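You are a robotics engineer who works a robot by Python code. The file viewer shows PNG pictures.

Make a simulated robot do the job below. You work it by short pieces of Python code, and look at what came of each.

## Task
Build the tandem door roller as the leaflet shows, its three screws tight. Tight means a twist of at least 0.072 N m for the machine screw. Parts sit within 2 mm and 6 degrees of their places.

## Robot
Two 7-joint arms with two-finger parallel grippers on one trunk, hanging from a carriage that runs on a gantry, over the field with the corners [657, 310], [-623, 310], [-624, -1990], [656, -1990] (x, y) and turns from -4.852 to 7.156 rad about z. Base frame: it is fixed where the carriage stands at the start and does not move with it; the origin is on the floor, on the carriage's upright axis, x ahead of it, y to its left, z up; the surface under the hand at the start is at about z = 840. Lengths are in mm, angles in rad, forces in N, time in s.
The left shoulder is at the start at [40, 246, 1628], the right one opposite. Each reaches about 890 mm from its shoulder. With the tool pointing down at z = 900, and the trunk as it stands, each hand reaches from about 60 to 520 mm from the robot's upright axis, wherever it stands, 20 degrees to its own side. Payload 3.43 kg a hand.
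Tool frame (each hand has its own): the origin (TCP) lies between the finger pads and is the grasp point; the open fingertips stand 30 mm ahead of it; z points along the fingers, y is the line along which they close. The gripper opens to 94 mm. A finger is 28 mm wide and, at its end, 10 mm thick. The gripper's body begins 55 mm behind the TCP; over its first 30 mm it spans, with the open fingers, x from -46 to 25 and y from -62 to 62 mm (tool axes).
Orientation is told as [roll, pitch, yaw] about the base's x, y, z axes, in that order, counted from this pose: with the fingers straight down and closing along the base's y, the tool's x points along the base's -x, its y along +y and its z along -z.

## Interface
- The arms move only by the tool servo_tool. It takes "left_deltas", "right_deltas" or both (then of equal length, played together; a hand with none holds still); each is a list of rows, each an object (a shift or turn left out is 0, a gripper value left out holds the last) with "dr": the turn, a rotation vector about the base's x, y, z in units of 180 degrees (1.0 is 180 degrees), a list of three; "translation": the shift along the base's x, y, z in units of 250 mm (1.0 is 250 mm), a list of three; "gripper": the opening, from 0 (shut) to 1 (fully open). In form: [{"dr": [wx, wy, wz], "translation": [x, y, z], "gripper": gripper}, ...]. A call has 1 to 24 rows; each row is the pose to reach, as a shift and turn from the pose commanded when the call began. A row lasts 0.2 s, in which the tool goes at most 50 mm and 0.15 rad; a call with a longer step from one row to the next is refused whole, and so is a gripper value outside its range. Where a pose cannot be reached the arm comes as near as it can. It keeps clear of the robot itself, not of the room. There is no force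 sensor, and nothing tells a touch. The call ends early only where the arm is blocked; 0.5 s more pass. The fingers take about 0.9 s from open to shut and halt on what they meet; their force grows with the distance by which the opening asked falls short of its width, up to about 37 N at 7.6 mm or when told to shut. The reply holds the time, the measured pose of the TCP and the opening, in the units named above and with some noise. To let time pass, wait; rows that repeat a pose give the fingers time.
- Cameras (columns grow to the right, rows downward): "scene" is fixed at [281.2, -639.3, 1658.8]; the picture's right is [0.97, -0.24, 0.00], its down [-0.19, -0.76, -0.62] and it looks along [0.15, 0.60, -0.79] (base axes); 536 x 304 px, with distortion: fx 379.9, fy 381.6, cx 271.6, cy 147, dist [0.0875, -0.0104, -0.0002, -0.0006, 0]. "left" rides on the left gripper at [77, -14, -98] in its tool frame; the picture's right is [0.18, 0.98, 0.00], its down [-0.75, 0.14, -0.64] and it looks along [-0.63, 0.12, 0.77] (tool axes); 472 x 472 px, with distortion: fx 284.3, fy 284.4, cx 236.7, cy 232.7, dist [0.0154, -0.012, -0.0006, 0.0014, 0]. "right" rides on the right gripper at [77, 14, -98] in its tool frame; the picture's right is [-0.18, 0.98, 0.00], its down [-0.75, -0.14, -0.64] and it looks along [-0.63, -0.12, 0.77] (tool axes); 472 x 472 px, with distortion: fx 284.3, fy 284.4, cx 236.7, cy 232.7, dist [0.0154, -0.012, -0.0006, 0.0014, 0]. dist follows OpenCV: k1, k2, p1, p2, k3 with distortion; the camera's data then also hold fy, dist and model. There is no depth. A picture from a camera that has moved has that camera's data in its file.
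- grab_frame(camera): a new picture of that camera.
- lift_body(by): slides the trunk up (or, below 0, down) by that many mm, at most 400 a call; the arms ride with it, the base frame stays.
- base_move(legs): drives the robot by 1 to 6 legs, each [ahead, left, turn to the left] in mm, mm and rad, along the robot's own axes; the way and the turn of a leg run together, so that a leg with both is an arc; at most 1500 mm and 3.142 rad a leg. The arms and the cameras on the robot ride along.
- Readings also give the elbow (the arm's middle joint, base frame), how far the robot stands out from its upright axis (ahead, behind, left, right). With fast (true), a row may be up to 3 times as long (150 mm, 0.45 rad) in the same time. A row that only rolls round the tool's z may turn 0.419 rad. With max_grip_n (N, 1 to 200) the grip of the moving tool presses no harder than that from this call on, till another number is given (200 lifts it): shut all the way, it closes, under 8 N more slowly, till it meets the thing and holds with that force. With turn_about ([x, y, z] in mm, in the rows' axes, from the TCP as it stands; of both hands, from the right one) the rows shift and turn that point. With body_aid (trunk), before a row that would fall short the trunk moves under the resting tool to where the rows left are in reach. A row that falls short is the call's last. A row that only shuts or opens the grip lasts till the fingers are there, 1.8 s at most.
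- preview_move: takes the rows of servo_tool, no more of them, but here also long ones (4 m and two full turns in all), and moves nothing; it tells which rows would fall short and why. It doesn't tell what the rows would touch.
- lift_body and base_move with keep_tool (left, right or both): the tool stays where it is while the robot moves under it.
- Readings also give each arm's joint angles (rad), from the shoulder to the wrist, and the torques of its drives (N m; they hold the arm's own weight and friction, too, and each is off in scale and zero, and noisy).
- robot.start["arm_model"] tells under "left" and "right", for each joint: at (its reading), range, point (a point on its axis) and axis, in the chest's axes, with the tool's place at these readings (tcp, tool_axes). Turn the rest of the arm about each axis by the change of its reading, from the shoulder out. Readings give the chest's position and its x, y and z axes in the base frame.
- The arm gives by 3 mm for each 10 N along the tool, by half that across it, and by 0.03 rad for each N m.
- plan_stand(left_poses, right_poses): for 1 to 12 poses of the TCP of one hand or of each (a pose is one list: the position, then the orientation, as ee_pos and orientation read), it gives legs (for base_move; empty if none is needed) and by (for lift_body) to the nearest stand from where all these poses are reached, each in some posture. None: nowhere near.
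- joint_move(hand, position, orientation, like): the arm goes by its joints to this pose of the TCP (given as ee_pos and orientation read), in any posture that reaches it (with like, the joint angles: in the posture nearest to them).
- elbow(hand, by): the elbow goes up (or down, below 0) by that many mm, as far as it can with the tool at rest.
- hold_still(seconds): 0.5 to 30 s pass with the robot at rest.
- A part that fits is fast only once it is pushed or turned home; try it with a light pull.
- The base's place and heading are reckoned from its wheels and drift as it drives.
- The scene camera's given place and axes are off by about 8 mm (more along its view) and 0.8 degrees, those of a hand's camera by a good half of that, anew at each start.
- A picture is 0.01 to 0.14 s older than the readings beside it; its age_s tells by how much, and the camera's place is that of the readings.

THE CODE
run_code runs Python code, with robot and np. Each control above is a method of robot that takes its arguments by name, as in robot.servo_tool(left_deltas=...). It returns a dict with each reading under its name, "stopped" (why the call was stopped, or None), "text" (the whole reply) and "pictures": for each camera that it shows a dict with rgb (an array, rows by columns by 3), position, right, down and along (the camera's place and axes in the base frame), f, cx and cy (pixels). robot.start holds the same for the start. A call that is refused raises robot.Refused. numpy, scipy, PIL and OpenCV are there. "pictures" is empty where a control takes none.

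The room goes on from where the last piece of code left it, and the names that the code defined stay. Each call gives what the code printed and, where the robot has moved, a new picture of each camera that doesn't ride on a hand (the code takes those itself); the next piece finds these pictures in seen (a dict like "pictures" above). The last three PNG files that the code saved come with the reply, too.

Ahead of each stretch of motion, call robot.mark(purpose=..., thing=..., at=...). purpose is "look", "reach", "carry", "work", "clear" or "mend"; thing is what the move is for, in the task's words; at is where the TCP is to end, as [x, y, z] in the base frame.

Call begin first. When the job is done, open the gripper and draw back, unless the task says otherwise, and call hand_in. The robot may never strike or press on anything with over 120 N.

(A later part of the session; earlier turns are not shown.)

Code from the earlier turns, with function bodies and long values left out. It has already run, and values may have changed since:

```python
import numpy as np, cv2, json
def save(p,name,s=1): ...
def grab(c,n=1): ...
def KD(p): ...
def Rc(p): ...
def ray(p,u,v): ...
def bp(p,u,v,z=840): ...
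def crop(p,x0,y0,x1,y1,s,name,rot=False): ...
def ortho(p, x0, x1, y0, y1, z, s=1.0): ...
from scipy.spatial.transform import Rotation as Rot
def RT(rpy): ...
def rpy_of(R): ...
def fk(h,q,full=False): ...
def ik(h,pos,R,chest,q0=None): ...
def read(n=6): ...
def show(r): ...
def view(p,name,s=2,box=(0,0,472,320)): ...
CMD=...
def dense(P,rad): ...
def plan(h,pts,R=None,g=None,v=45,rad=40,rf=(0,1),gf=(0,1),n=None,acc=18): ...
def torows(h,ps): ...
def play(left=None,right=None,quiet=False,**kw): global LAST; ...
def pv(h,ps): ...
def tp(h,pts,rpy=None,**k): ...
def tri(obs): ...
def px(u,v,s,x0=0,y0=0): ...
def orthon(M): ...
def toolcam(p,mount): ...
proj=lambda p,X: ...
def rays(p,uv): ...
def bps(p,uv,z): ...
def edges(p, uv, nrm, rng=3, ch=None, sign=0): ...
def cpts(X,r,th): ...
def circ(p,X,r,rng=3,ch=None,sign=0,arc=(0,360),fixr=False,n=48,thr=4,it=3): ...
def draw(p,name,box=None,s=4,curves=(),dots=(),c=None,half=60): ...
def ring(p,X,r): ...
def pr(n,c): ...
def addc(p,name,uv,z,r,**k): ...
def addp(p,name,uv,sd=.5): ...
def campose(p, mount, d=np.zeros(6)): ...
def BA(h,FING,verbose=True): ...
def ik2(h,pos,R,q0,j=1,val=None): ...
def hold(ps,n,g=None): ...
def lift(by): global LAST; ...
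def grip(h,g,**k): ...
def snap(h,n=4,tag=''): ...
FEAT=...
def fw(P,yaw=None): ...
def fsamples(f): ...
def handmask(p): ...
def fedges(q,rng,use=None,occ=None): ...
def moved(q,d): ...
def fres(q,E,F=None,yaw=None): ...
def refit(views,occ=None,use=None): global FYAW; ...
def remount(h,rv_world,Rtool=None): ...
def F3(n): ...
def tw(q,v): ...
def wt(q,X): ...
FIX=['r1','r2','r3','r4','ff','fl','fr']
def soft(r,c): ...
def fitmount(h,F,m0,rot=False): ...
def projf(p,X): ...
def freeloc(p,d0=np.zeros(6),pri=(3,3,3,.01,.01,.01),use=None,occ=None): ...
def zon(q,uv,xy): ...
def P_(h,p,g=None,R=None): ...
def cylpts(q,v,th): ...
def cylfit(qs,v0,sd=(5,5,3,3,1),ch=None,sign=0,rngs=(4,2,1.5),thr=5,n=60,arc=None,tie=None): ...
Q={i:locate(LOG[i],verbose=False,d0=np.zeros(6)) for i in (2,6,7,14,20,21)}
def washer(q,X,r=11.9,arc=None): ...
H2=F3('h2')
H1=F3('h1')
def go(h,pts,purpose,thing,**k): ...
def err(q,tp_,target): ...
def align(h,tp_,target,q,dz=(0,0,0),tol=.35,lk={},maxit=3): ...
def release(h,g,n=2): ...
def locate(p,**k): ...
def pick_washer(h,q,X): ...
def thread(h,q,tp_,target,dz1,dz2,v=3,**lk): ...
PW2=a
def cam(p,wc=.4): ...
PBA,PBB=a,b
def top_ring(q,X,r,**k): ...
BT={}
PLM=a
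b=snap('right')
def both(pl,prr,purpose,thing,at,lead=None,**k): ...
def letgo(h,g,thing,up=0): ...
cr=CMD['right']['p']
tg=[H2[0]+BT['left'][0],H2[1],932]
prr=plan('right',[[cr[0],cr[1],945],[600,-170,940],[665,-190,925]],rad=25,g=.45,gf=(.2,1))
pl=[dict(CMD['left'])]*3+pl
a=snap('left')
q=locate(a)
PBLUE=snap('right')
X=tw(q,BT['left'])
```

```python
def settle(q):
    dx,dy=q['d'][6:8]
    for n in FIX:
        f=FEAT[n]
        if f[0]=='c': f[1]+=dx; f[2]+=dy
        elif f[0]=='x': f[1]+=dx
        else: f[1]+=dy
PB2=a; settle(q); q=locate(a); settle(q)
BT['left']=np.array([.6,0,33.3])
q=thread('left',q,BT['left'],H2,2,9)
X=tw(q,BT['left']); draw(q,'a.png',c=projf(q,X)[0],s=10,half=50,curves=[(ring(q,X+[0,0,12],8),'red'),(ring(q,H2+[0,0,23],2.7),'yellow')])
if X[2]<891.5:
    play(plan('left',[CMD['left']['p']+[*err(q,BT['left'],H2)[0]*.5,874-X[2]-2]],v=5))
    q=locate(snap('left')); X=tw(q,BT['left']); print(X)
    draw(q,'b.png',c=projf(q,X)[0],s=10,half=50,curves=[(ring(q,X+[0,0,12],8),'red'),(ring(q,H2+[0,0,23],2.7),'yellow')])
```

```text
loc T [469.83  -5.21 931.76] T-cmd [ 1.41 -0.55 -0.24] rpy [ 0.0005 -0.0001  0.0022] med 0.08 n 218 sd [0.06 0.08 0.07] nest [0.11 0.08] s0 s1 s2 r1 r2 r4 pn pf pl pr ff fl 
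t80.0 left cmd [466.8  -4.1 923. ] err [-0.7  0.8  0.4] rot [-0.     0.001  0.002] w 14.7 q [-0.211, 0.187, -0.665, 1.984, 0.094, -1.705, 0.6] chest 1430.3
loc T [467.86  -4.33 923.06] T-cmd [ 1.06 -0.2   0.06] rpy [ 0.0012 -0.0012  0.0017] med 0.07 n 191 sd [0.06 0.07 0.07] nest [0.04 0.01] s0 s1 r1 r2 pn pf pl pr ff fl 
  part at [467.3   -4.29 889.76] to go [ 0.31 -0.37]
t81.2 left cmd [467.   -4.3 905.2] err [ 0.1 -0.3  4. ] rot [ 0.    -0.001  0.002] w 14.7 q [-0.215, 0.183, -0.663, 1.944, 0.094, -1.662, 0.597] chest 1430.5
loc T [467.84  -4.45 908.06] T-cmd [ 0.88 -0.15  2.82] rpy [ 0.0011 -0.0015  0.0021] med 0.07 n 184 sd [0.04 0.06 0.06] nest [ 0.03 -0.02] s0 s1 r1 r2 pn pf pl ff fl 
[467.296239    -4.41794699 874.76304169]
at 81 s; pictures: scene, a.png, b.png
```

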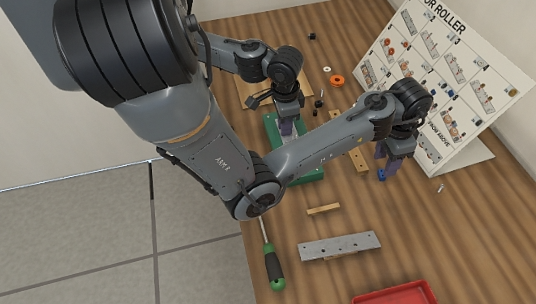

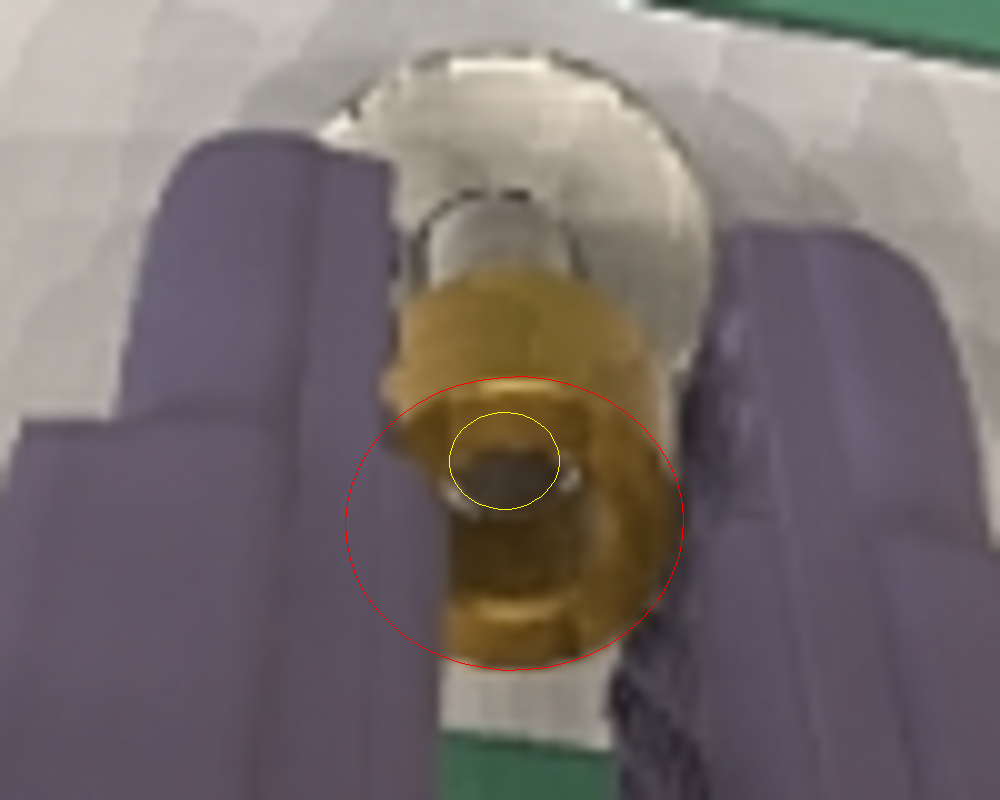

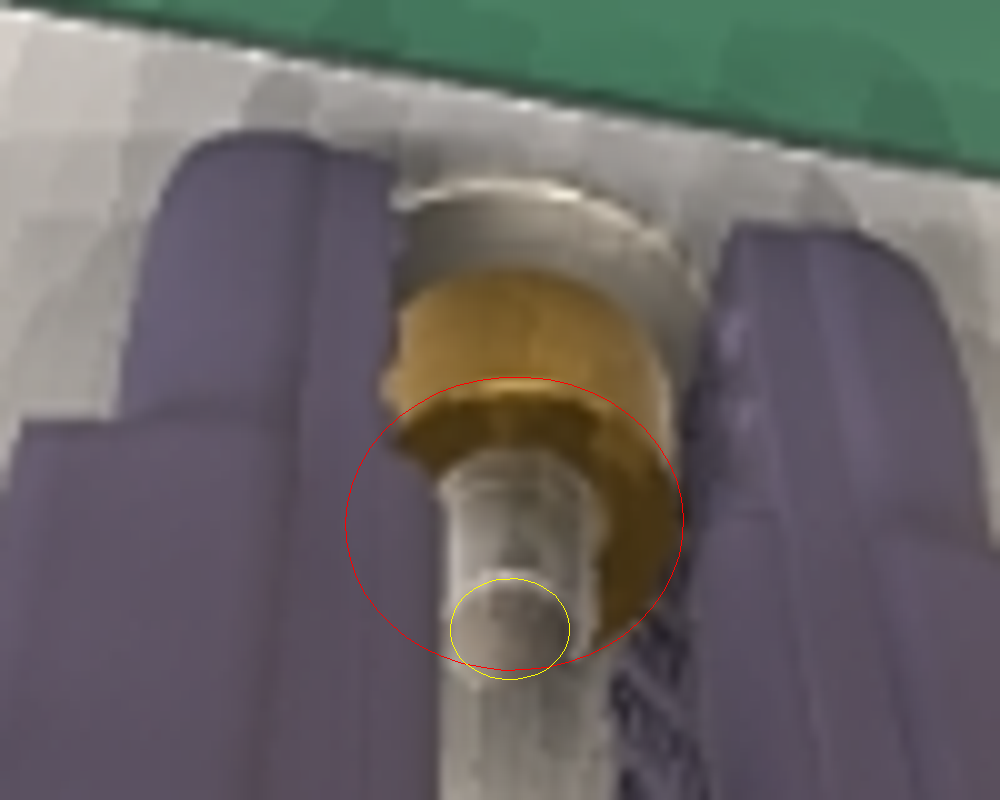

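```python
qm=cam(PLM)
for q,uv in ((Q[2],px(834,486,3)),(qm,px(943,137,3)),(Q[20],px(1805,900,4))):
    X=bp(q,*uv,857.5); ci=circ(q,X,8.3,ch=[1,0,0],sign=1,rng=3); pr('inner',ci); co=circ(q,ci['X'],22,ch=[1,0,-1],sign=-1,rng=4); pr('outer',co)
print(tri([(Q[2],*px(834,486,3)),(qm,*px(943,137,3)),(Q[20],*px(1805,900,4))]))
qW2=locate(PW2,verbose=False); qB2=locate(PB2,verbose=False)
print('post L top',tri([(Q[6],*px(1188,463,4)),(Q[14],*px(1264,679,4)),(qW2,*px(1750,758,4)),(Q[7],*px(432,640,4))]))
print('post R top',tri([(Q[6],*px(227,283,4)),(qW2,*px(657,574,4)),(qB2,*px(40,447,4))]))
print('peg R top',tri([(Q[6],*px(684,548,4)),(Q[14],*px(617,772,4)),(Q[20],*px(273,682,4))]))
print('peg L top',tri([(Q[6],*px(766,565,4)),(Q[14],*px(721,789,4)),(Q[20],*px(371,698,4)),(Q[7],*px(40,732,4))]))
qa=cam(PBA); print('wheelB',bp(qm,*px(505,765,3),850))
```

```text
inner [503.25 239.9  857.5 ] r 8.39 med 0.1 n 48
outer [503.04 239.72 857.5 ] r 21.89 med 0.09 n 48
inner [502.74 240.45 857.5 ] r 8.36 med 0.06 n 48
outer [502.54 240.34 857.5 ] r 22.19 med 0.07 n 38
inner [503.41 239.73 857.5 ] r 8.2 med 0.08 n 48
outer [503.15 239.85 857.5 ] r 22.05 med 0.12 n 33
(array([502.91776186, 240.15361051, 857.48462665]), [0.3, 0.6, 0.4])
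post L top (array([461.24712404,  34.32567946, 886.23139965]), [0.6, 0.2, 0.5, 0.5])
post R top (array([ 461.93540837, -115.84412986,  886.70105604]), [0.4, 0.1, 0.4])
peg R top (array([490.92784578, -47.4452768 , 886.10812639]), [0.2, 0.1, 0.2])
peg L top (array([491.52168376, -33.4717145 , 885.37739507]), [0.1, 0.1, 0.1, 0.1])
wheelB [678.21015215 169.63868256 850.        ]
at 81 s; pictures: none, as the robot has not moved
```

```python
letgo('left',.26,'brass bush',up=2)
cl=CMD['left']['p']
go('left',[[cl[0],cl[1],942],[503.5,240,935],[503.5,240,893]],'reach','wheel',rad=30,g=.6,gf=(.15,.8))
a=snap('left'); q=cam(a)
def wheel(q,X,ro=22.05):
    ci=circ(q,X,8.35,ch=[1,0,0],sign=1,rng=4); co=circ(q,ci['X'],ro,ch=[1,0,-1],sign=-1,rng=3,arc=(-100,100))
    cn=circ(q,ci['X'],ro,ch=[1,0,0],sign=-1,rng=2.5)
    pr('inner',ci); pr('outer',cn); return ci,cn
ci,cn=wheel(q,[503.1,239.9,857.5]); print(wt(q,ci['X']))
draw(q,'a.png',c=ci['uv'],s=7,half=80,curves=[(ring(q,ci['X'],ci['r']),'blue'),(ring(q,cn['X'],cn['r']),'blue')])
```

```text
t84.8 left cmd [503.5 240.  893. ] err [-0.5  2.5 -0.6] rot [ 0.001 -0.    -0.   ] w 56.2 q [-0.326, -0.065, 0.202, 1.941, 0.07, -1.609, -0.278] chest 1430.3
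inner [503.4  239.05 857.5 ] r 8.36 med 0.07 n 48
outer [503.58 239.   857.5 ] r 22.19 med 0.13 n 47
[ 0.14416348 -2.26320139 35.29928054]
at 85 s; pictures: scene, a.png
```

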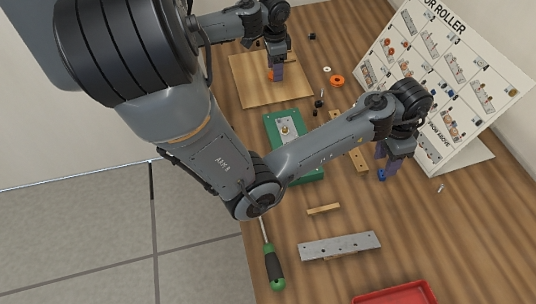

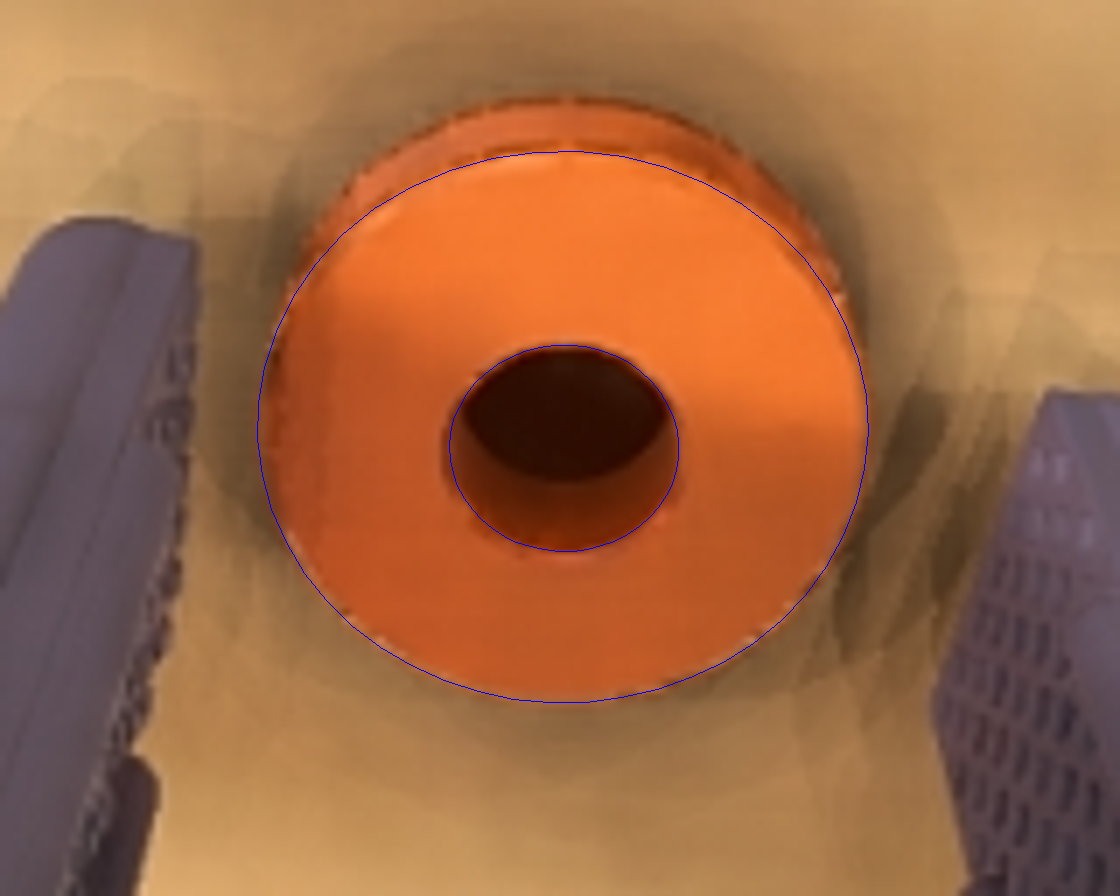

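```python
def down_to(h,q,X,tool_pt,v=8,g=None,R=None):
    # bring the hand so that world point X sits at tool_pt
    Rn=CMD[h]['R'] if R is None else R
    d=np.array(X)-Rn@np.array(tool_pt,float)-q['T']; c0=CMD[h]['p']
    return play(**{h:plan(h,[c0+[d[0],d[1],d[2]*.5],c0+d],v=v,rad=3,g=g,R=R,rf=(0,.5),gf=(0,.5))})
down_to('left',q,ci['X'],[0,0,20.8])
grip('left',0)
a=snap('left'); q=cam(a); ci,cn=wheel(q,tw(q,[0,0,20.8])); print(wt(q,ci['X']),wt(q,cn['X']),q['T'])
draw(q,'a.png',c=ci['uv'],s=7,half=80,curves=[(ring(q,ci['X'],ci['r']),'blue'),(ring(q,cn['X'],cn['r']),'blue')])
```

```text
t85.5 left cmd [503.4 237.8 878.5] err [-0.8  0.2  0. ] rot [-0.001  0.001  0.002] w 56.2 q [-0.325, -0.065, 0.194, 1.901, 0.072, -1.573, -0.271] chest 1430.3
t86.9 left cmd [503.4 237.8 878.5] err [-0.7  0.4  0.3] rot [-0.001 -0.     0.002] w 42.1 q [-0.325, -0.065, 0.194, 1.902, 0.072, -1.573, -0.271] chest 1430.3
inner [502.75 237.72 857.63] r 8.5 med 0.13 n 48
outer [502.61 238.07 857.63] r 22.06 med 0.12 n 44
[ 0.55068717 -0.3104442  20.80024915] [ 0.68915619  0.04069504 20.8002126 ] [503.30632458 238.03701885 878.4340902 ]
at 87 s; pictures: scene, a.png
```

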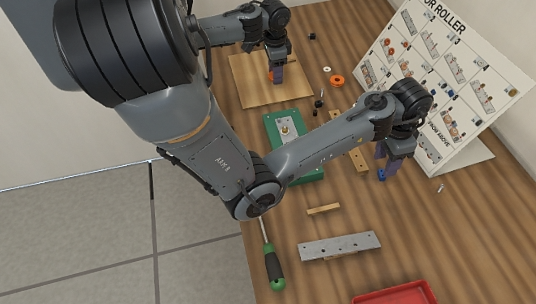

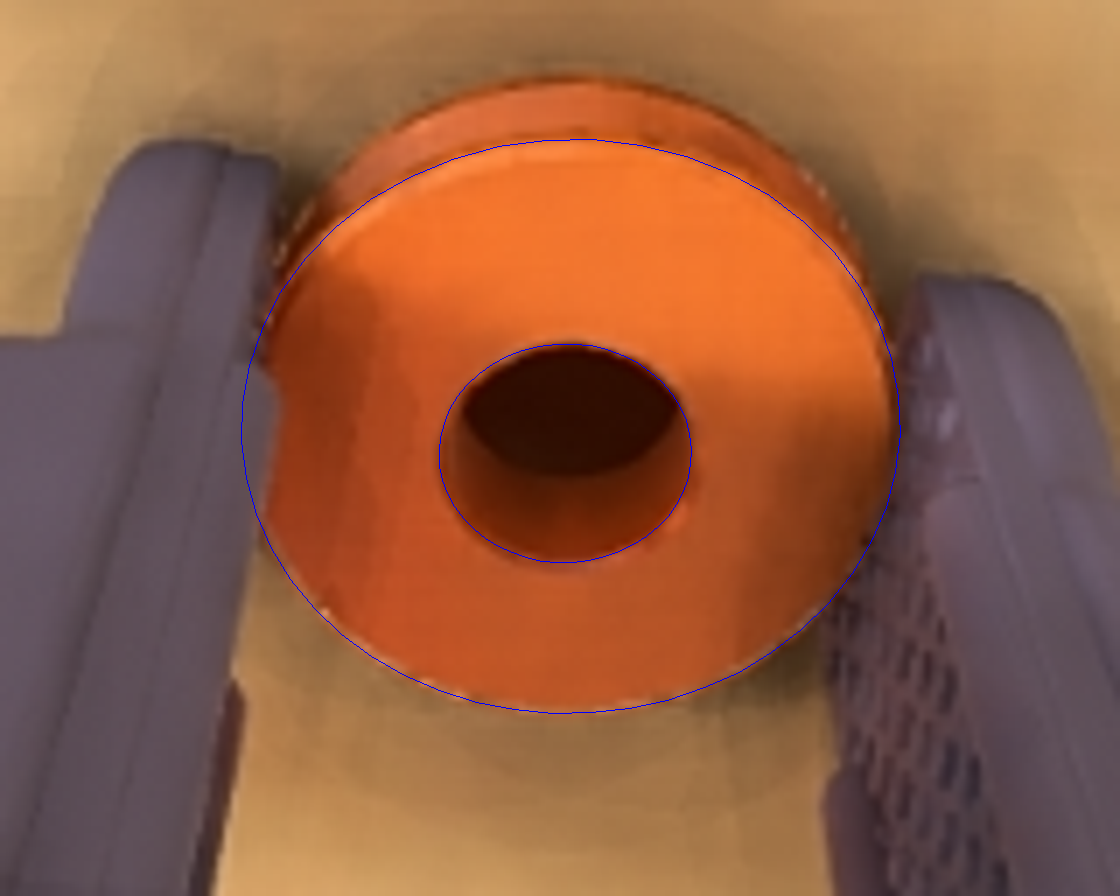

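```python
WH=np.array([.6,-.1,32.3]); Rw=RT([0,0,-.7])
def tcp_for(X,tp_,R): return np.array(X,float)-R@np.array(tp_,float)
tg=tcp_for([H2[0]-.7,H2[1],889.5],WH,Rw); cl=CMD['left']['p']
go('left',[[cl[0],cl[1],925],[tg[0]+5,tg[1]+40,948],[tg[0],tg[1],944],tg],'carry','wheel',R=Rw,rf=(.1,.8),rad=18)
a=snap('left'); q=locate(a); print(err(q,WH,H2))
X=tw(q,WH); draw(q,'a.png',s=4,curves=[(ring(q,X+[0,0,11.5],22.05),'blue'),(ring(q,H2+[0,0,23],2.7),'yellow')],dots=[(e,'red') for n,i,e,nr in q['E']])
```

```text
t89.3 left cmd [467.4  -5.  921.8] err [ 0.4 -0.   0.2] rot [-0.002  0.001  0.002] w 42.1 q [-0.243, 0.136, -0.576, 1.981, -0.134, -1.703, 0.028] chest 1430.3
loc T [468.55  -4.87 922.37] T-cmd [1.11 0.1  0.57] rpy [-0.002  -0.0027 -0.6999] med 0.07 n 191 sd [0.05 0.07 0.08] nest [ 0.02 -0.02] s1 s2 r1 r2 r3 pn pf pl pr ff fl fr 
(array([-0.43635802,  0.00845959]), array([468.05267787,  -4.66843756, 890.06835658]))
at 89 s; pictures: scene, a.png
```

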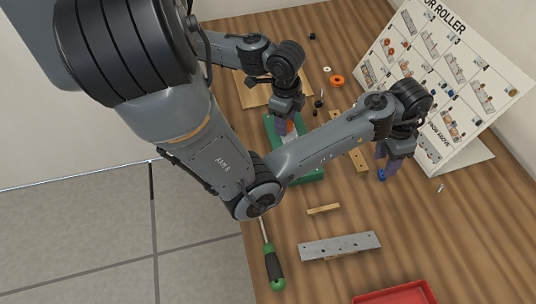

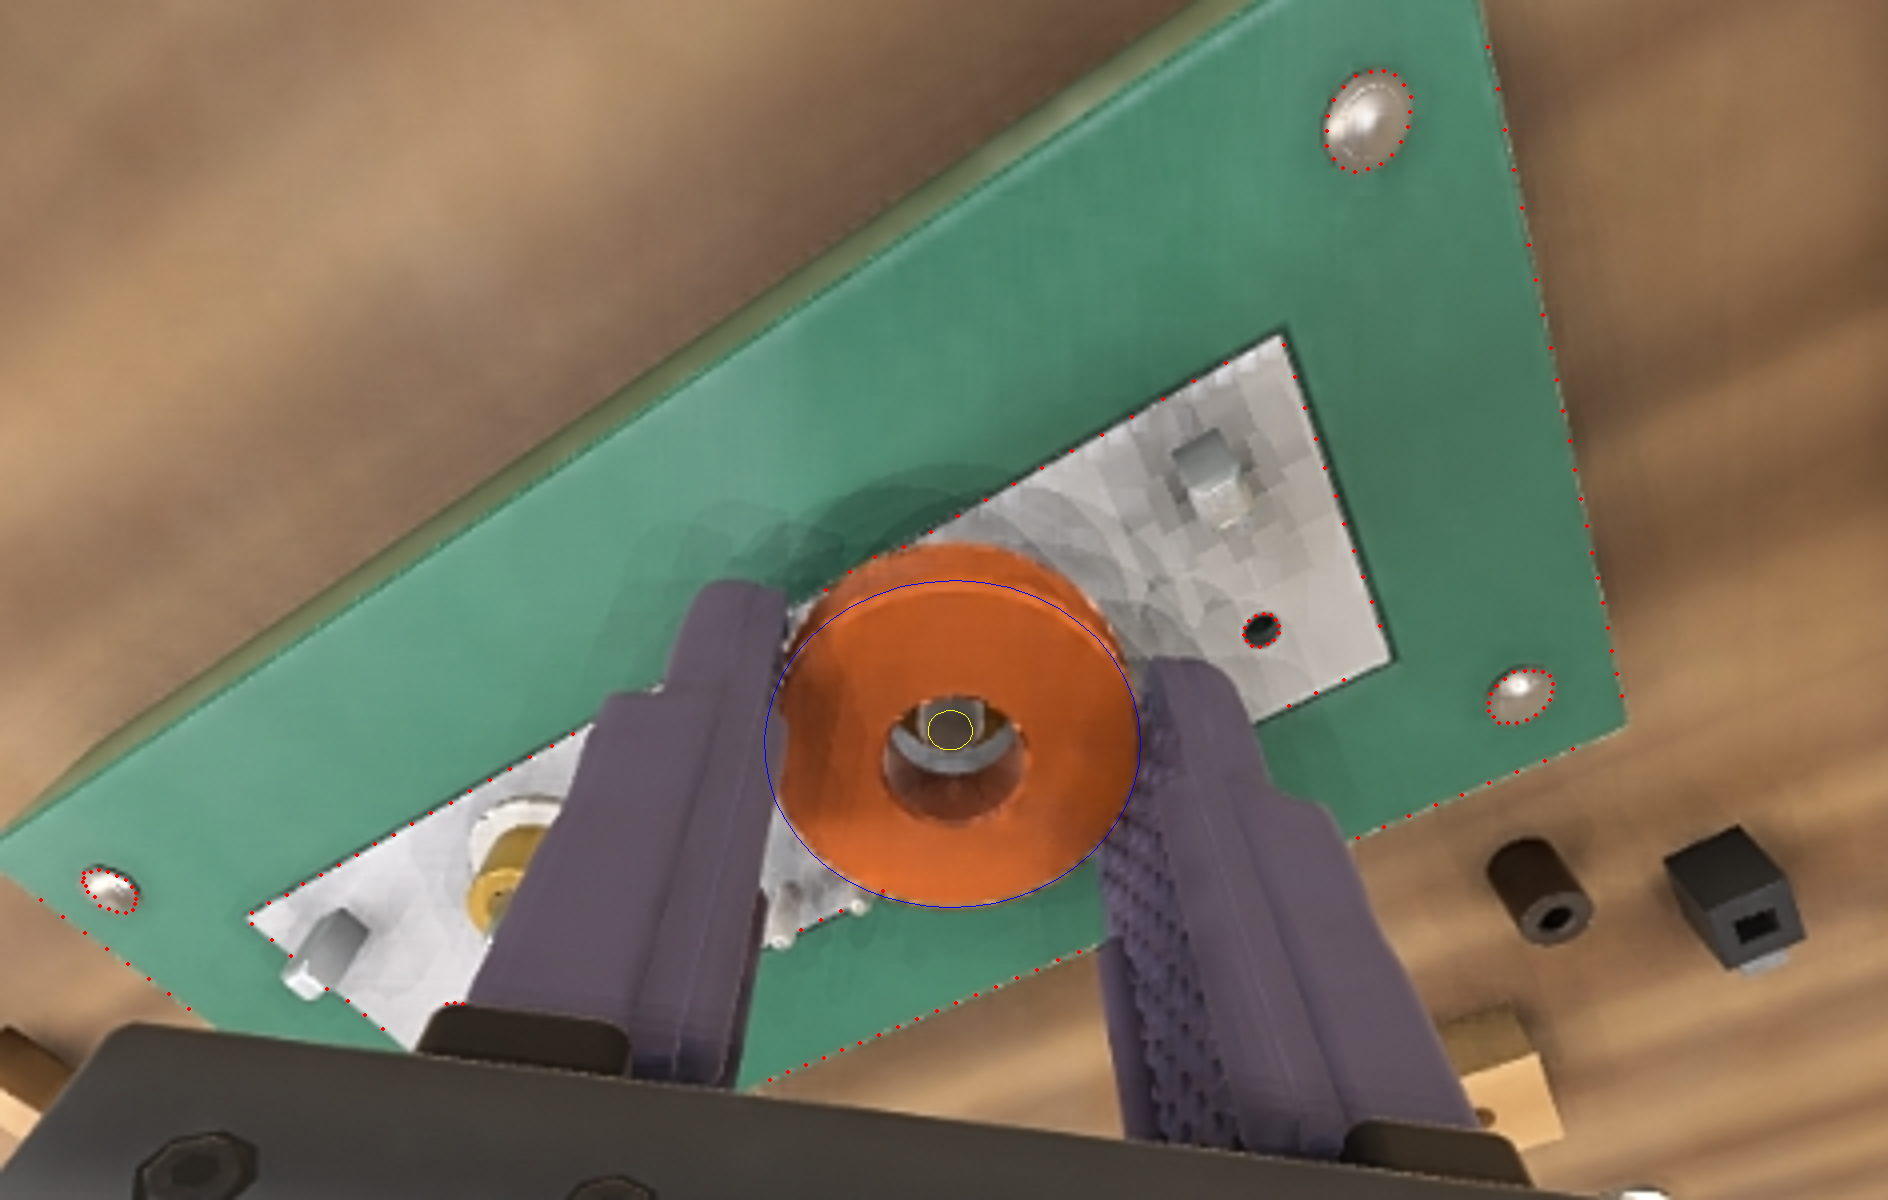

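```python
def seat(h,q,tp_,target,zseat,press=1.5,v=5,**lk):
    e,X=err(q,tp_,target)
    play(**{h:plan(h,[CMD[h]['p']+[*e*.5,zseat-X[2]-press]],v=v)})
    q=locate(snap(h),**lk); print('  seated at',tw(q,tp_).round(2)); return q
q=thread('left',q,WH,H2,2,8.5)
X=tw(q,WH)
if X[2]<883: q=seat('left',q,WH,H2,874)
X=tw(q,WH); draw(q,'a.png',c=projf(q,X)[0],s=7,half=80,curves=[(ring(q,X+[0,0,11.5],22.05),'blue'),(ring(q,H2+[0,0,23],2.7),'yellow')])
```

```text
t90.4 left cmd [467.   -5.  913.3] err [0.2 0.5 0.6] rot [-0.002  0.001  0.002] w 42.1 q [-0.244, 0.141, -0.576, 1.958, -0.134, -1.679, 0.03] chest 1430.3
loc T [468.06  -4.23 913.47] T-cmd [1.06 0.73 0.17] rpy [-0.0024 -0.003  -0.6994] med 0.07 n 175 sd [0.05 0.06 0.09] nest [ 0.01 -0.04] s2 r1 r2 r3 pn pf pl pr ff fl fr 
  part at [467.57  -4.04 881.17] to go [ 0.05 -0.62]
t91.1 left cmd [467.   -5.3 904.6] err [0.5 1.3 1.6] rot [-0.001 -0.001  0.002] w 42.1 q [-0.241, 0.145, -0.581, 1.939, -0.133, -1.66, 0.035] chest 1430.4
loc T [468.18  -4.38 906.55] T-cmd [1.16 0.89 1.92] rpy [-0.0015 -0.0025 -0.6992] med 0.06 n 169 sd [0.04 0.06 0.09] nest [ 0.04 -0.02] s2 r1 r2 r3 pn pf pl ff fl 
  seated at [467.69  -4.16 874.24]
at 91 s; pictures: scene, a.png
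```

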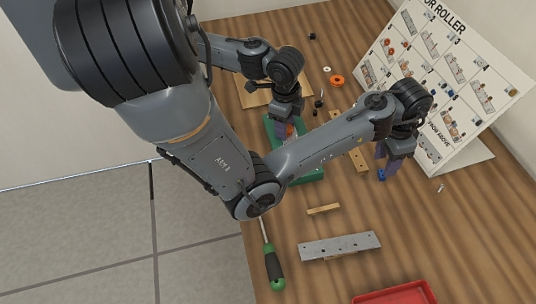

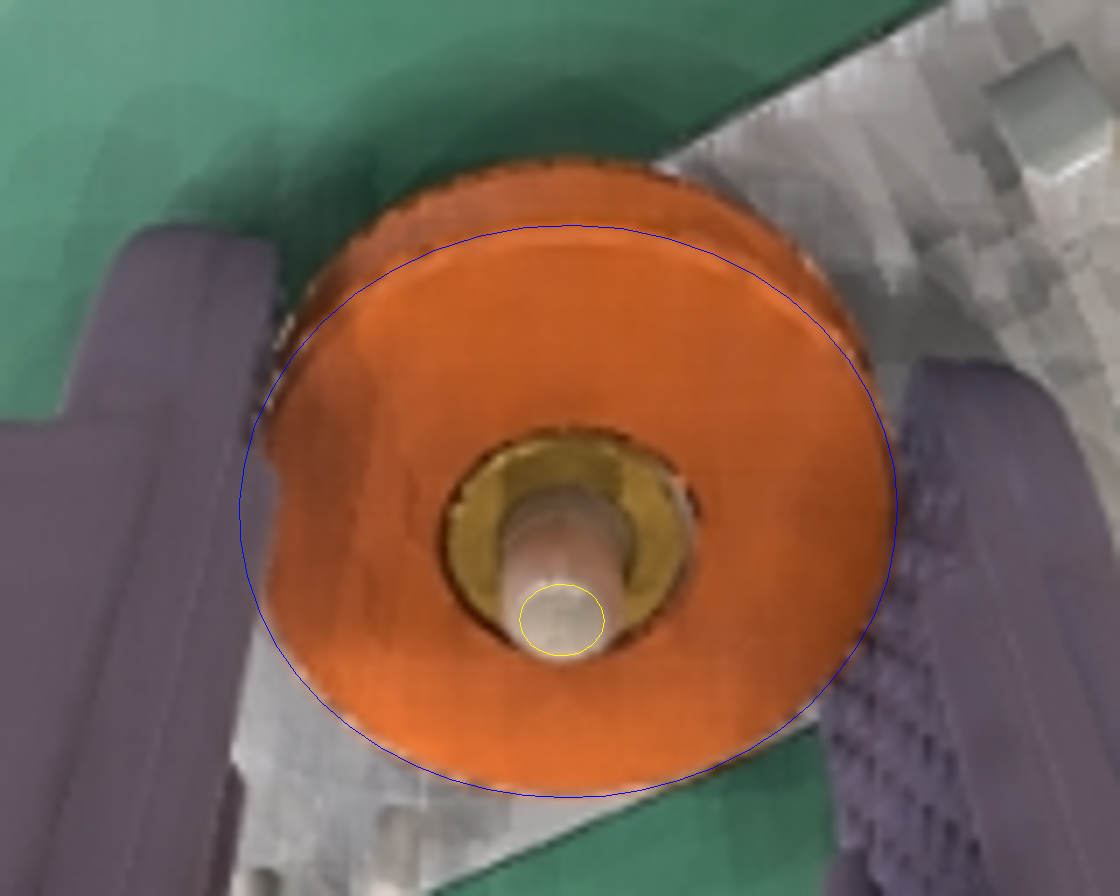

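```python
letgo('left',.53,'wheel',up=1.5)
cl=CMD['left']['p']
go('left',[[cl[0],cl[1],942],[685,176,935],[685,176,892]],'reach','wheel',rad=30,g=.62,gf=(.15,.8),R=RT([0,0,0]),rf=(.15,.8))
a=snap('left'); q=cam(a); PWB=a
ci,cn=wheel(q,bp(q,238,168,850)); print(wt(q,ci['X']))
draw(q,'a.png',s=4,curves=[(ring(q,ci['X'],ci['r']),'blue'),(ring(q,cn['X'],cn['r']),'blue')])
```

```text
left hand would fall short: row 4, 5, 6, 7, 8 (row 4: the arm would meet the robot's body; short by 16.0 mm and 0.052 rad; another posture of the arm reaches the last pose; with body_aid the robot looks for a place from which the rows are in reach)
Traceback (most recent call last):
  File "code70", line 4, in <module>
    go('left',[[cl[0],cl[1],942],[685,176,935],[685,176,892]],'reach','wheel',rad=30,g=.62,gf=(.15,.8),R=RT([0,0,0]),rf=(.15,.8))
    ~~^^^^^^^^^^^^^^^^^^^^^^^^^^^^^^^^^^^^^^^^^^^^^^^^^^^^^^^^^^^^^^^^^^^^^^^^^^^^^^^^^^^^^^^^^^^^^^^^^^^^^^^^^^^^^^^^^^^^^^^^^^^
  File "code50", line 5, in go
    if t!='every row is in reach': print(t); raise RuntimeError('not in reach')
                                             ^^^^^^^^^^^^^^^^^^^^^^^^^^^^^^^^^^
RuntimeError: not in reach
at 92 s; pictures: scene
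```

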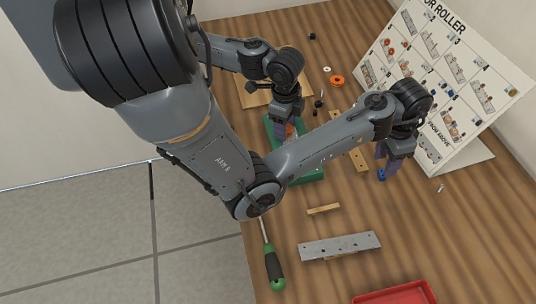

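```python
def go2(h,options,purpose,thing):
    for pts,k in options:
        ps=plan(h,pts,**k); t=pv(h,ps)
        if t=='every row is in reach':
            robot.mark(purpose=purpose,thing=thing,at=[float(v) for v in pts[-1]]); return play(**{h:ps})
        print('no:',t[:130])
    raise RuntimeError('not in reach')
k0=dict(rad=12,g=.62,gf=(.15,.8),R=RT([0,0,0]))
go2('left',[([[cl[0],cl[1],z],[685,176,z-12],[685,176,892]],dict(k0,rf=rf)) for z in (935,931) for rf in ((.08,.3),(.15,.8),(.7,.95))],'reach','wheel')
a=snap('left'); q=cam(a); PWB=a
ci,cn=wheel(q,bp(q,238,168,850)); print(wt(q,ci['X']))
draw(q,'a.png',s=4,curves=[(ring(q,ci['X'],ci['r']),'blue'),(ring(q,cn['X'],cn['r']),'blue')])
```

```text
t97.3 left cmd [685. 176. 895.] err [ 0.5 -0.5  1.4] rot [-0.003  0.002  0.   ] w 58.1 q [0.188, 0.0, 0.002, 1.419, 0.019, -1.613, -0.012] chest 1430.3
t97.7 left cmd [685. 176. 892.] err [-0.5  0.9 -0.5] rot [-0.001  0.002  0.   ] w 58.1 q [0.19, 0.0, 0.002, 1.41, 0.019, -1.604, -0.012] chest 1430.3
inner [682.93 174.24 850.  ] r 8.23 med 0.05 n 48
outer [683.  174.2 850. ] r 21.82 med 0.11 n 47
[ 2.13575803 -2.54466106 42.03355857]
at 98 s; pictures: scene, a.png
```

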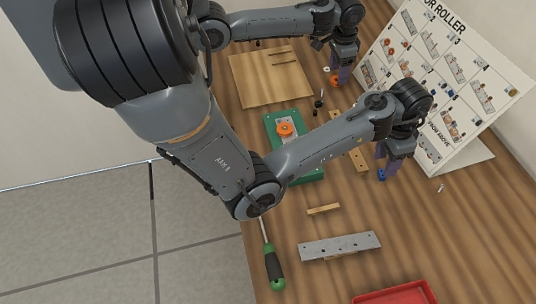

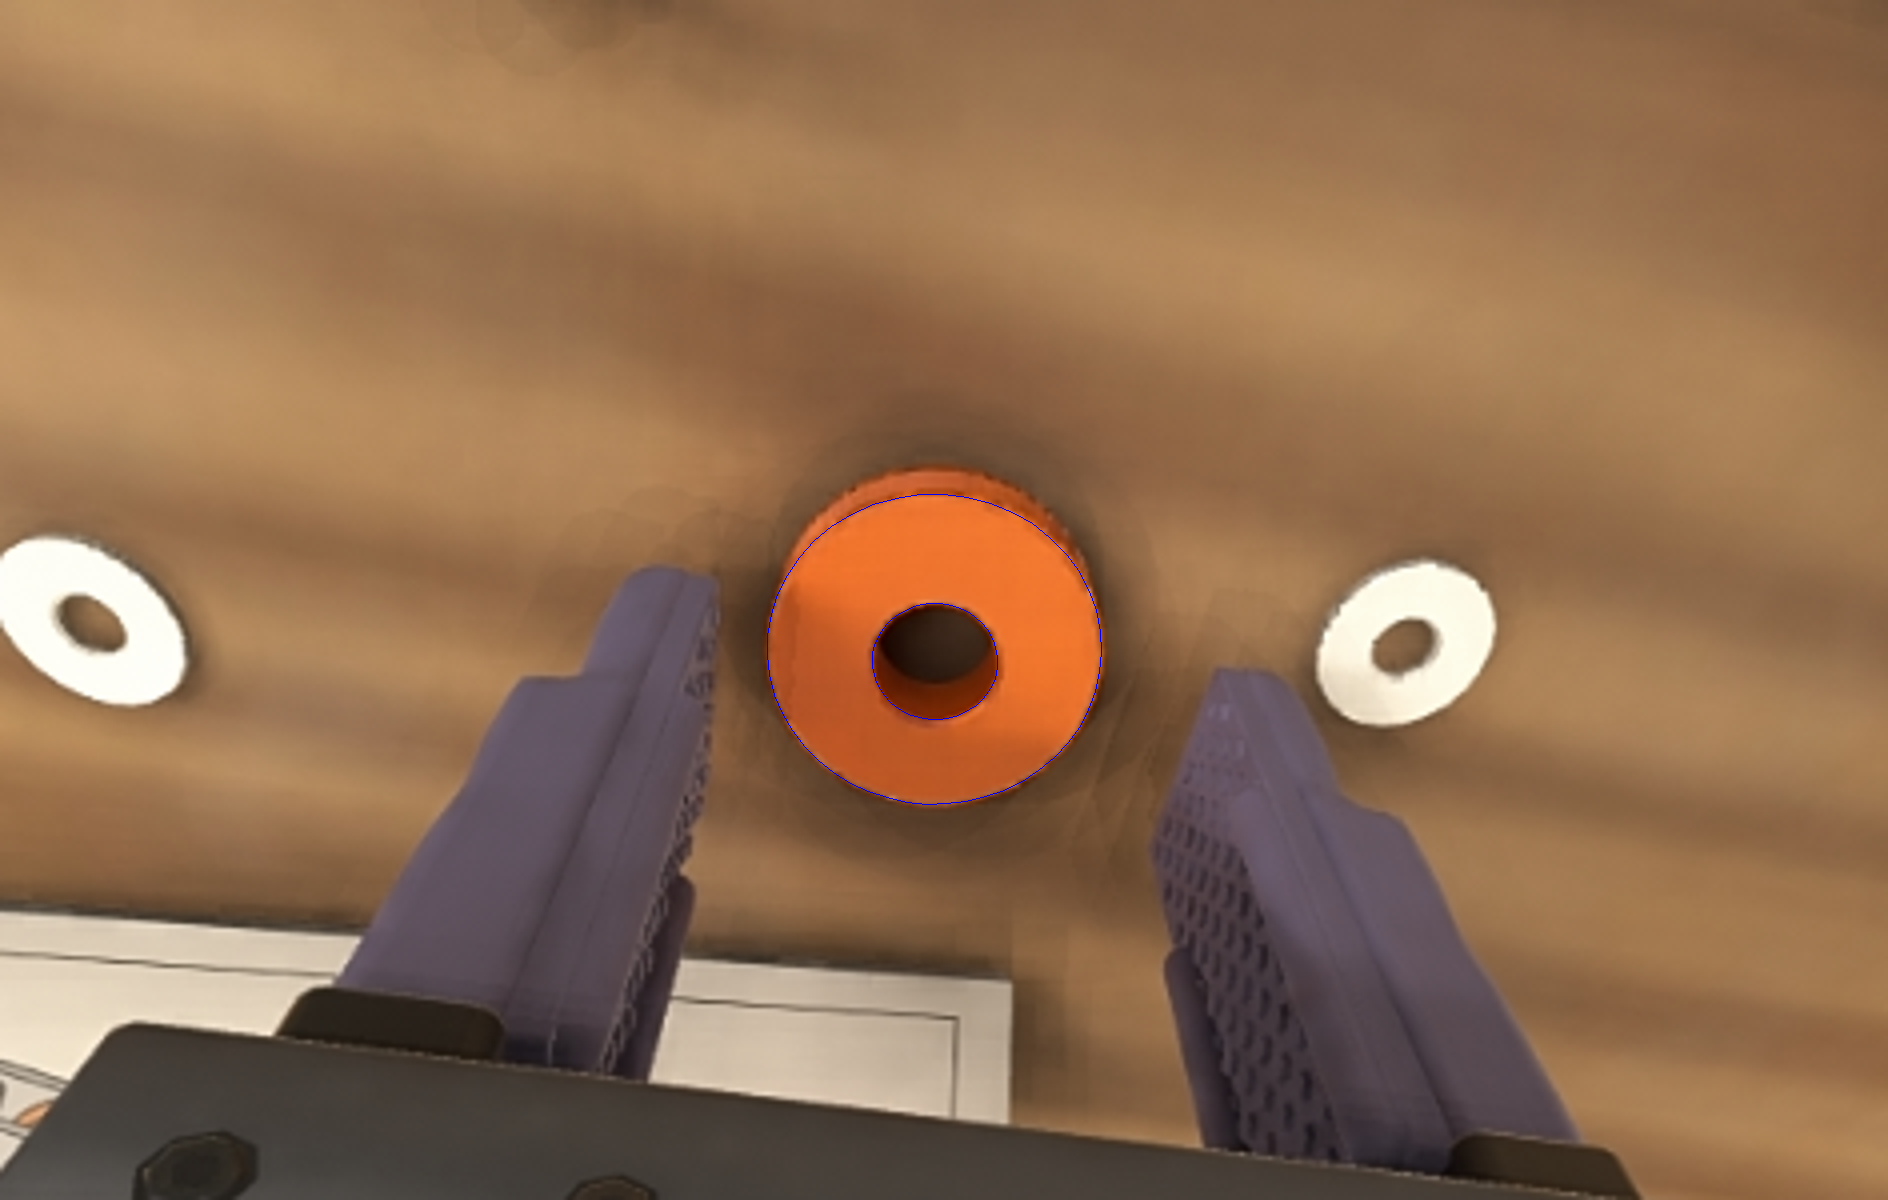

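```python
def plan(h,pts,R=None,g=None,v=45,rad=40,rf=(0,1),gf=(0,1),n=None,acc=18,w=0.14):
    c=CMD[h]; D=dense([c['p']]+list(pts),rad); s=np.r_[0,np.cumsum(np.linalg.norm(np.diff(D,axis=0),axis=1))]; L=s[-1]
    R=c['R'] if R is None else R; rv=Rot.from_matrix(R@c['R'].T).as_rotvec(); ang=np.linalg.norm(rv)
    fr=lambda u,f: np.clip((u-f[0])/(f[1]-f[0]),0,1)
    U=np.linspace(0,1,401); cost=np.r_[0,np.cumsum(np.maximum(np.maximum(np.diff(U)*L/v,np.diff(fr(U,rf))*ang/w),1e-9))]; C=cost[-1]
    def prof(n):
        k=np.arange(n)+.5; m=max(1,min(v/acc,n/2)); ww=np.minimum(1,np.minimum(k,n-k)/m); return np.cumsum(ww)/ww.sum()
    N=n or 1
    while np.diff(np.r_[0,prof(N)]).max()*C>1: N+=1
    u=np.interp(prof(N)*C,cost,U); u[-1]=1
    g=c['g'] if g is None else g
    return [dict(p=np.array([np.interp(x*L,s,D[:,j]) for j in range(3)]),R=Rot.from_rotvec(rv*fr(x,rf)).as_matrix()@c['R'],g=c['g']+(g-c['g'])*fr(x,gf)) for x in u]
def bysize(q,c,r):
    return q['position']+(c['X']-q['position'])*r/c['r']
XWA=washer(q,bp(q,*px(1406,644,4),840)); XWC=washer(q,bp(q,*px(90,621,4),840))
Xw=bysize(q,cn,22.08); print(Xw,XWA,XWC)
down_to('left',q,Xw,[0,0,21.2],v=10)
grip('left',0)
a=snap('left'); q=cam(a); ci,cn=wheel(q,tw(q,[0,0,21.2])); t=wt(q,bysize(q,cn,22.06)); print(wt(q,ci['X']),wt(q,cn['X']),t,q['T'])
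WH=(t+wt(q,cn['X']))/2+[0,0,11.5]; WH[1]=(WH[1]+wt(q,ci['X'])[1])/2; print(WH)
Rw=RT([0,0,.7]); tg=tcp_for([H1[0]-.8,H1[1],889.5],WH,Rw); cl=CMD['left']['p']
go2('left',[([[cl[0],cl[1],920],[tg[0]+50,tg[1]+30,z],[tg[0],tg[1],z],tg],dict(R=Rw,rf=(.1,.8),rad=14)) for z in (942,938)],'carry','wheel')
a=snap('left'); q=locate(a); print(err(q,WH,H1))
X=tw(q,WH); draw(q,'a.png',s=4,curves=[(ring(q,X+[0,0,11.5],22.05),'blue'),(ring(q,H1+[0,0,23],2.7),'yellow'),(ring(q,H2+[0,0,13.5],22.05),'yellow')],dots=[(e,'red') for n,i,e,nr in q['E']])
```

```text
cyl [673.53 238.82 840.47 840.47  11.9 ] sd [0.11 0.15 0.28 0.28 0.  ] med 0.08 [60]
cyl [702.98  61.19 840.92 840.92  11.9 ] sd [0.21 0.22 0.34 0.35 0.  ] med 0.07 [47]
[683.77929501 174.33887918 848.39312291] [673.53327517 238.81551438 840.46767509] [702.97988532  61.18626274 840.91740958]
t98.8 left cmd [683.6 173.5 869.6] err [-1.   0.1  1.6] rot [-0.003  0.002  0.   ] w 58.1 q [0.19, -0.002, -0.002, 1.347, 0.019, -1.541, -0.01] chest 1430.3
t100.1 left cmd [683.6 173.5 869.6] err [-1.   0.1  1.6] rot [-0.003  0.002  0.   ] w 42.8 q [0.19, -0.002, -0.002, 1.347, 0.019, -1.541, -0.01] chest 1430.3
inner [683.99 174.11 848.59] r 8.34 med 0.09 n 46
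outer [683.99 174.18 848.59] r 22.18 med 0.11 n 46
[-0.56278657  0.16435834 21.19829574] [-0.5631576   0.23721065 21.1982123 ] [-0.16913517  0.15434986 20.54197789] [683.48289999 173.96643114 869.79160466]
[-0.36614638  0.1800693  32.3700951 ]
t103.1 left cmd [466.7 -77.1 921.9] err [0.2 2.4 1.9] rot [-0.002 -0.002  0.001] w 42.8 q [-0.007, 0.145, -0.983, 1.84, 0.48, -1.731, 1.218] chest 1430.3
loc T [467.82 -77.58 922.72] T-cmd [ 1.14 -0.44  0.85] rpy [-0.     -0.0012  0.7001] med 0.09 n 158 sd [0.08 0.06 0.1 ] nest [-0.02 -0.07] s0 s1 r1 r3 r4 pn pf pr ff fl fr 
(array([-0.36912737,  0.41066666]), array([468.01873848, -77.17980596, 890.35407872]))
at 103 s; pictures: scene, a.png
```

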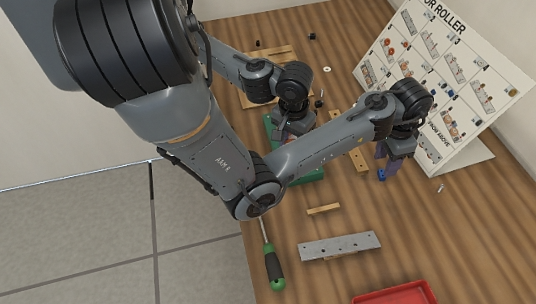

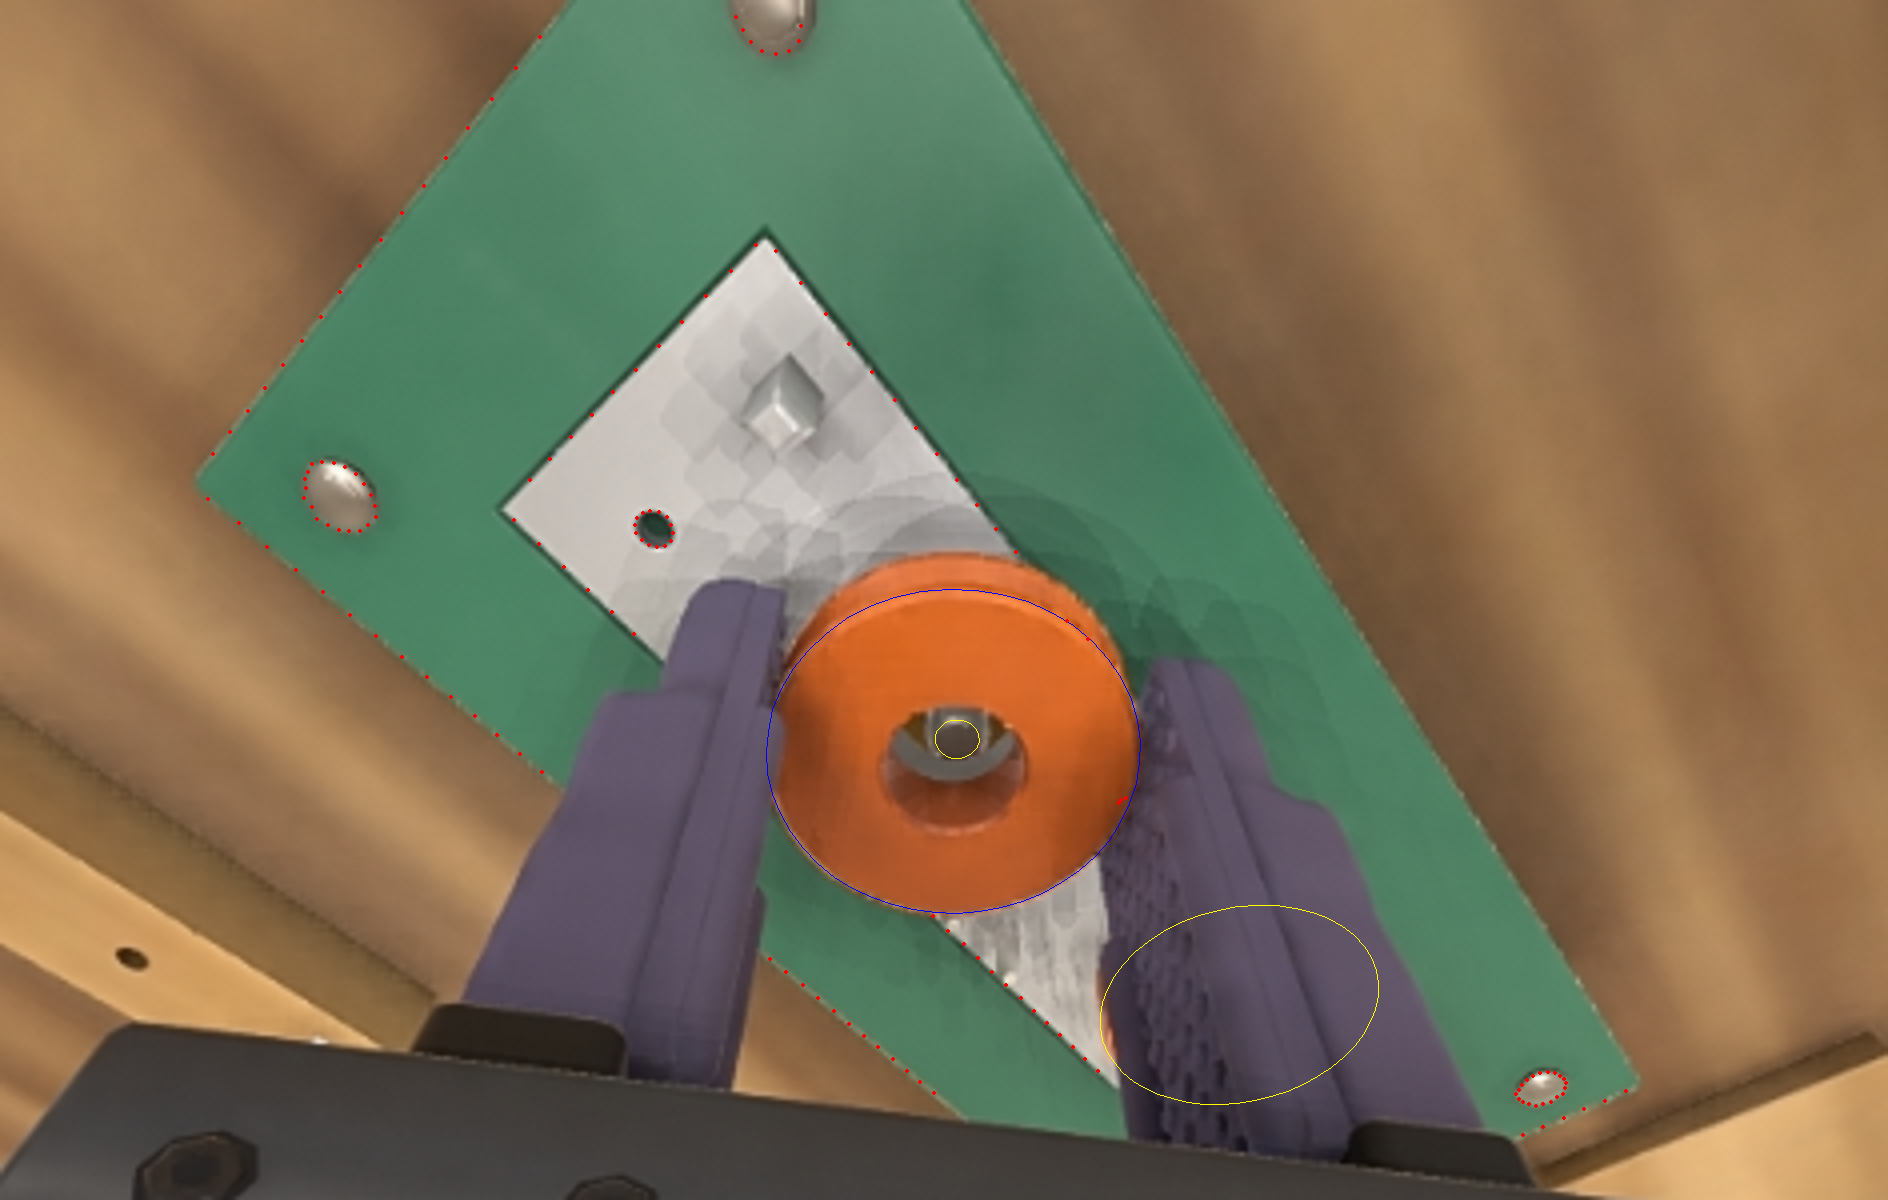

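```python
PWH2=a
q=thread('left',q,WH,H1,2,8.5)
X=tw(q,WH)
if X[2]<883: q=seat('left',q,WH,H1,874)
X=tw(q,WH); draw(q,'a.png',c=projf(q,X)[0],s=7,half=80,curves=[(ring(q,X+[0,0,11.5],22.05),'blue'),(ring(q,H1+[0,0,23],2.7),'yellow')])
```

```text
t104.1 left cmd [466.3 -76.7 913.4] err [ 0.8  1.2 -0.6] rot [-0.002 -0.002  0.001] w 42.8 q [-0.019, 0.14, -0.972, 1.817, 0.48, -1.705, 1.206] chest 1430.3
loc T [467.79 -76.53 913.69] T-cmd [1.48 0.2  0.32] rpy [-1.000e-04 -1.200e-03  6.999e-01] med 0.08 n 154 sd [0.07 0.05 0.1 ] nest [ 0.   -0.05] s1 r1 r3 r4 pn pf pr ff fl fr 
  part at [467.99 -76.14 881.32] to go [-0.34 -0.63]
t104.9 left cmd [466.1 -77.  904.6] err [0.2 0.4 1.7] rot [-0.001 -0.001 -0.001] w 42.8 q [-0.03, 0.131, -0.963, 1.794, 0.478, -1.682, 1.197] chest 1430.4
loc T [467.5  -77.51 905.92] T-cmd [ 1.35 -0.46  1.37] rpy [ 2.00e-04 -7.00e-04  6.99e-01] med 0.09 n 145 sd [0.06 0.04 0.09] nest [-0.01 -0.04] s1 r1 r3 r4 pn pf pr ff fl fr 
  seated at [467.68 -77.12 873.55]
at 105 s; pictures: scene, a.png
```

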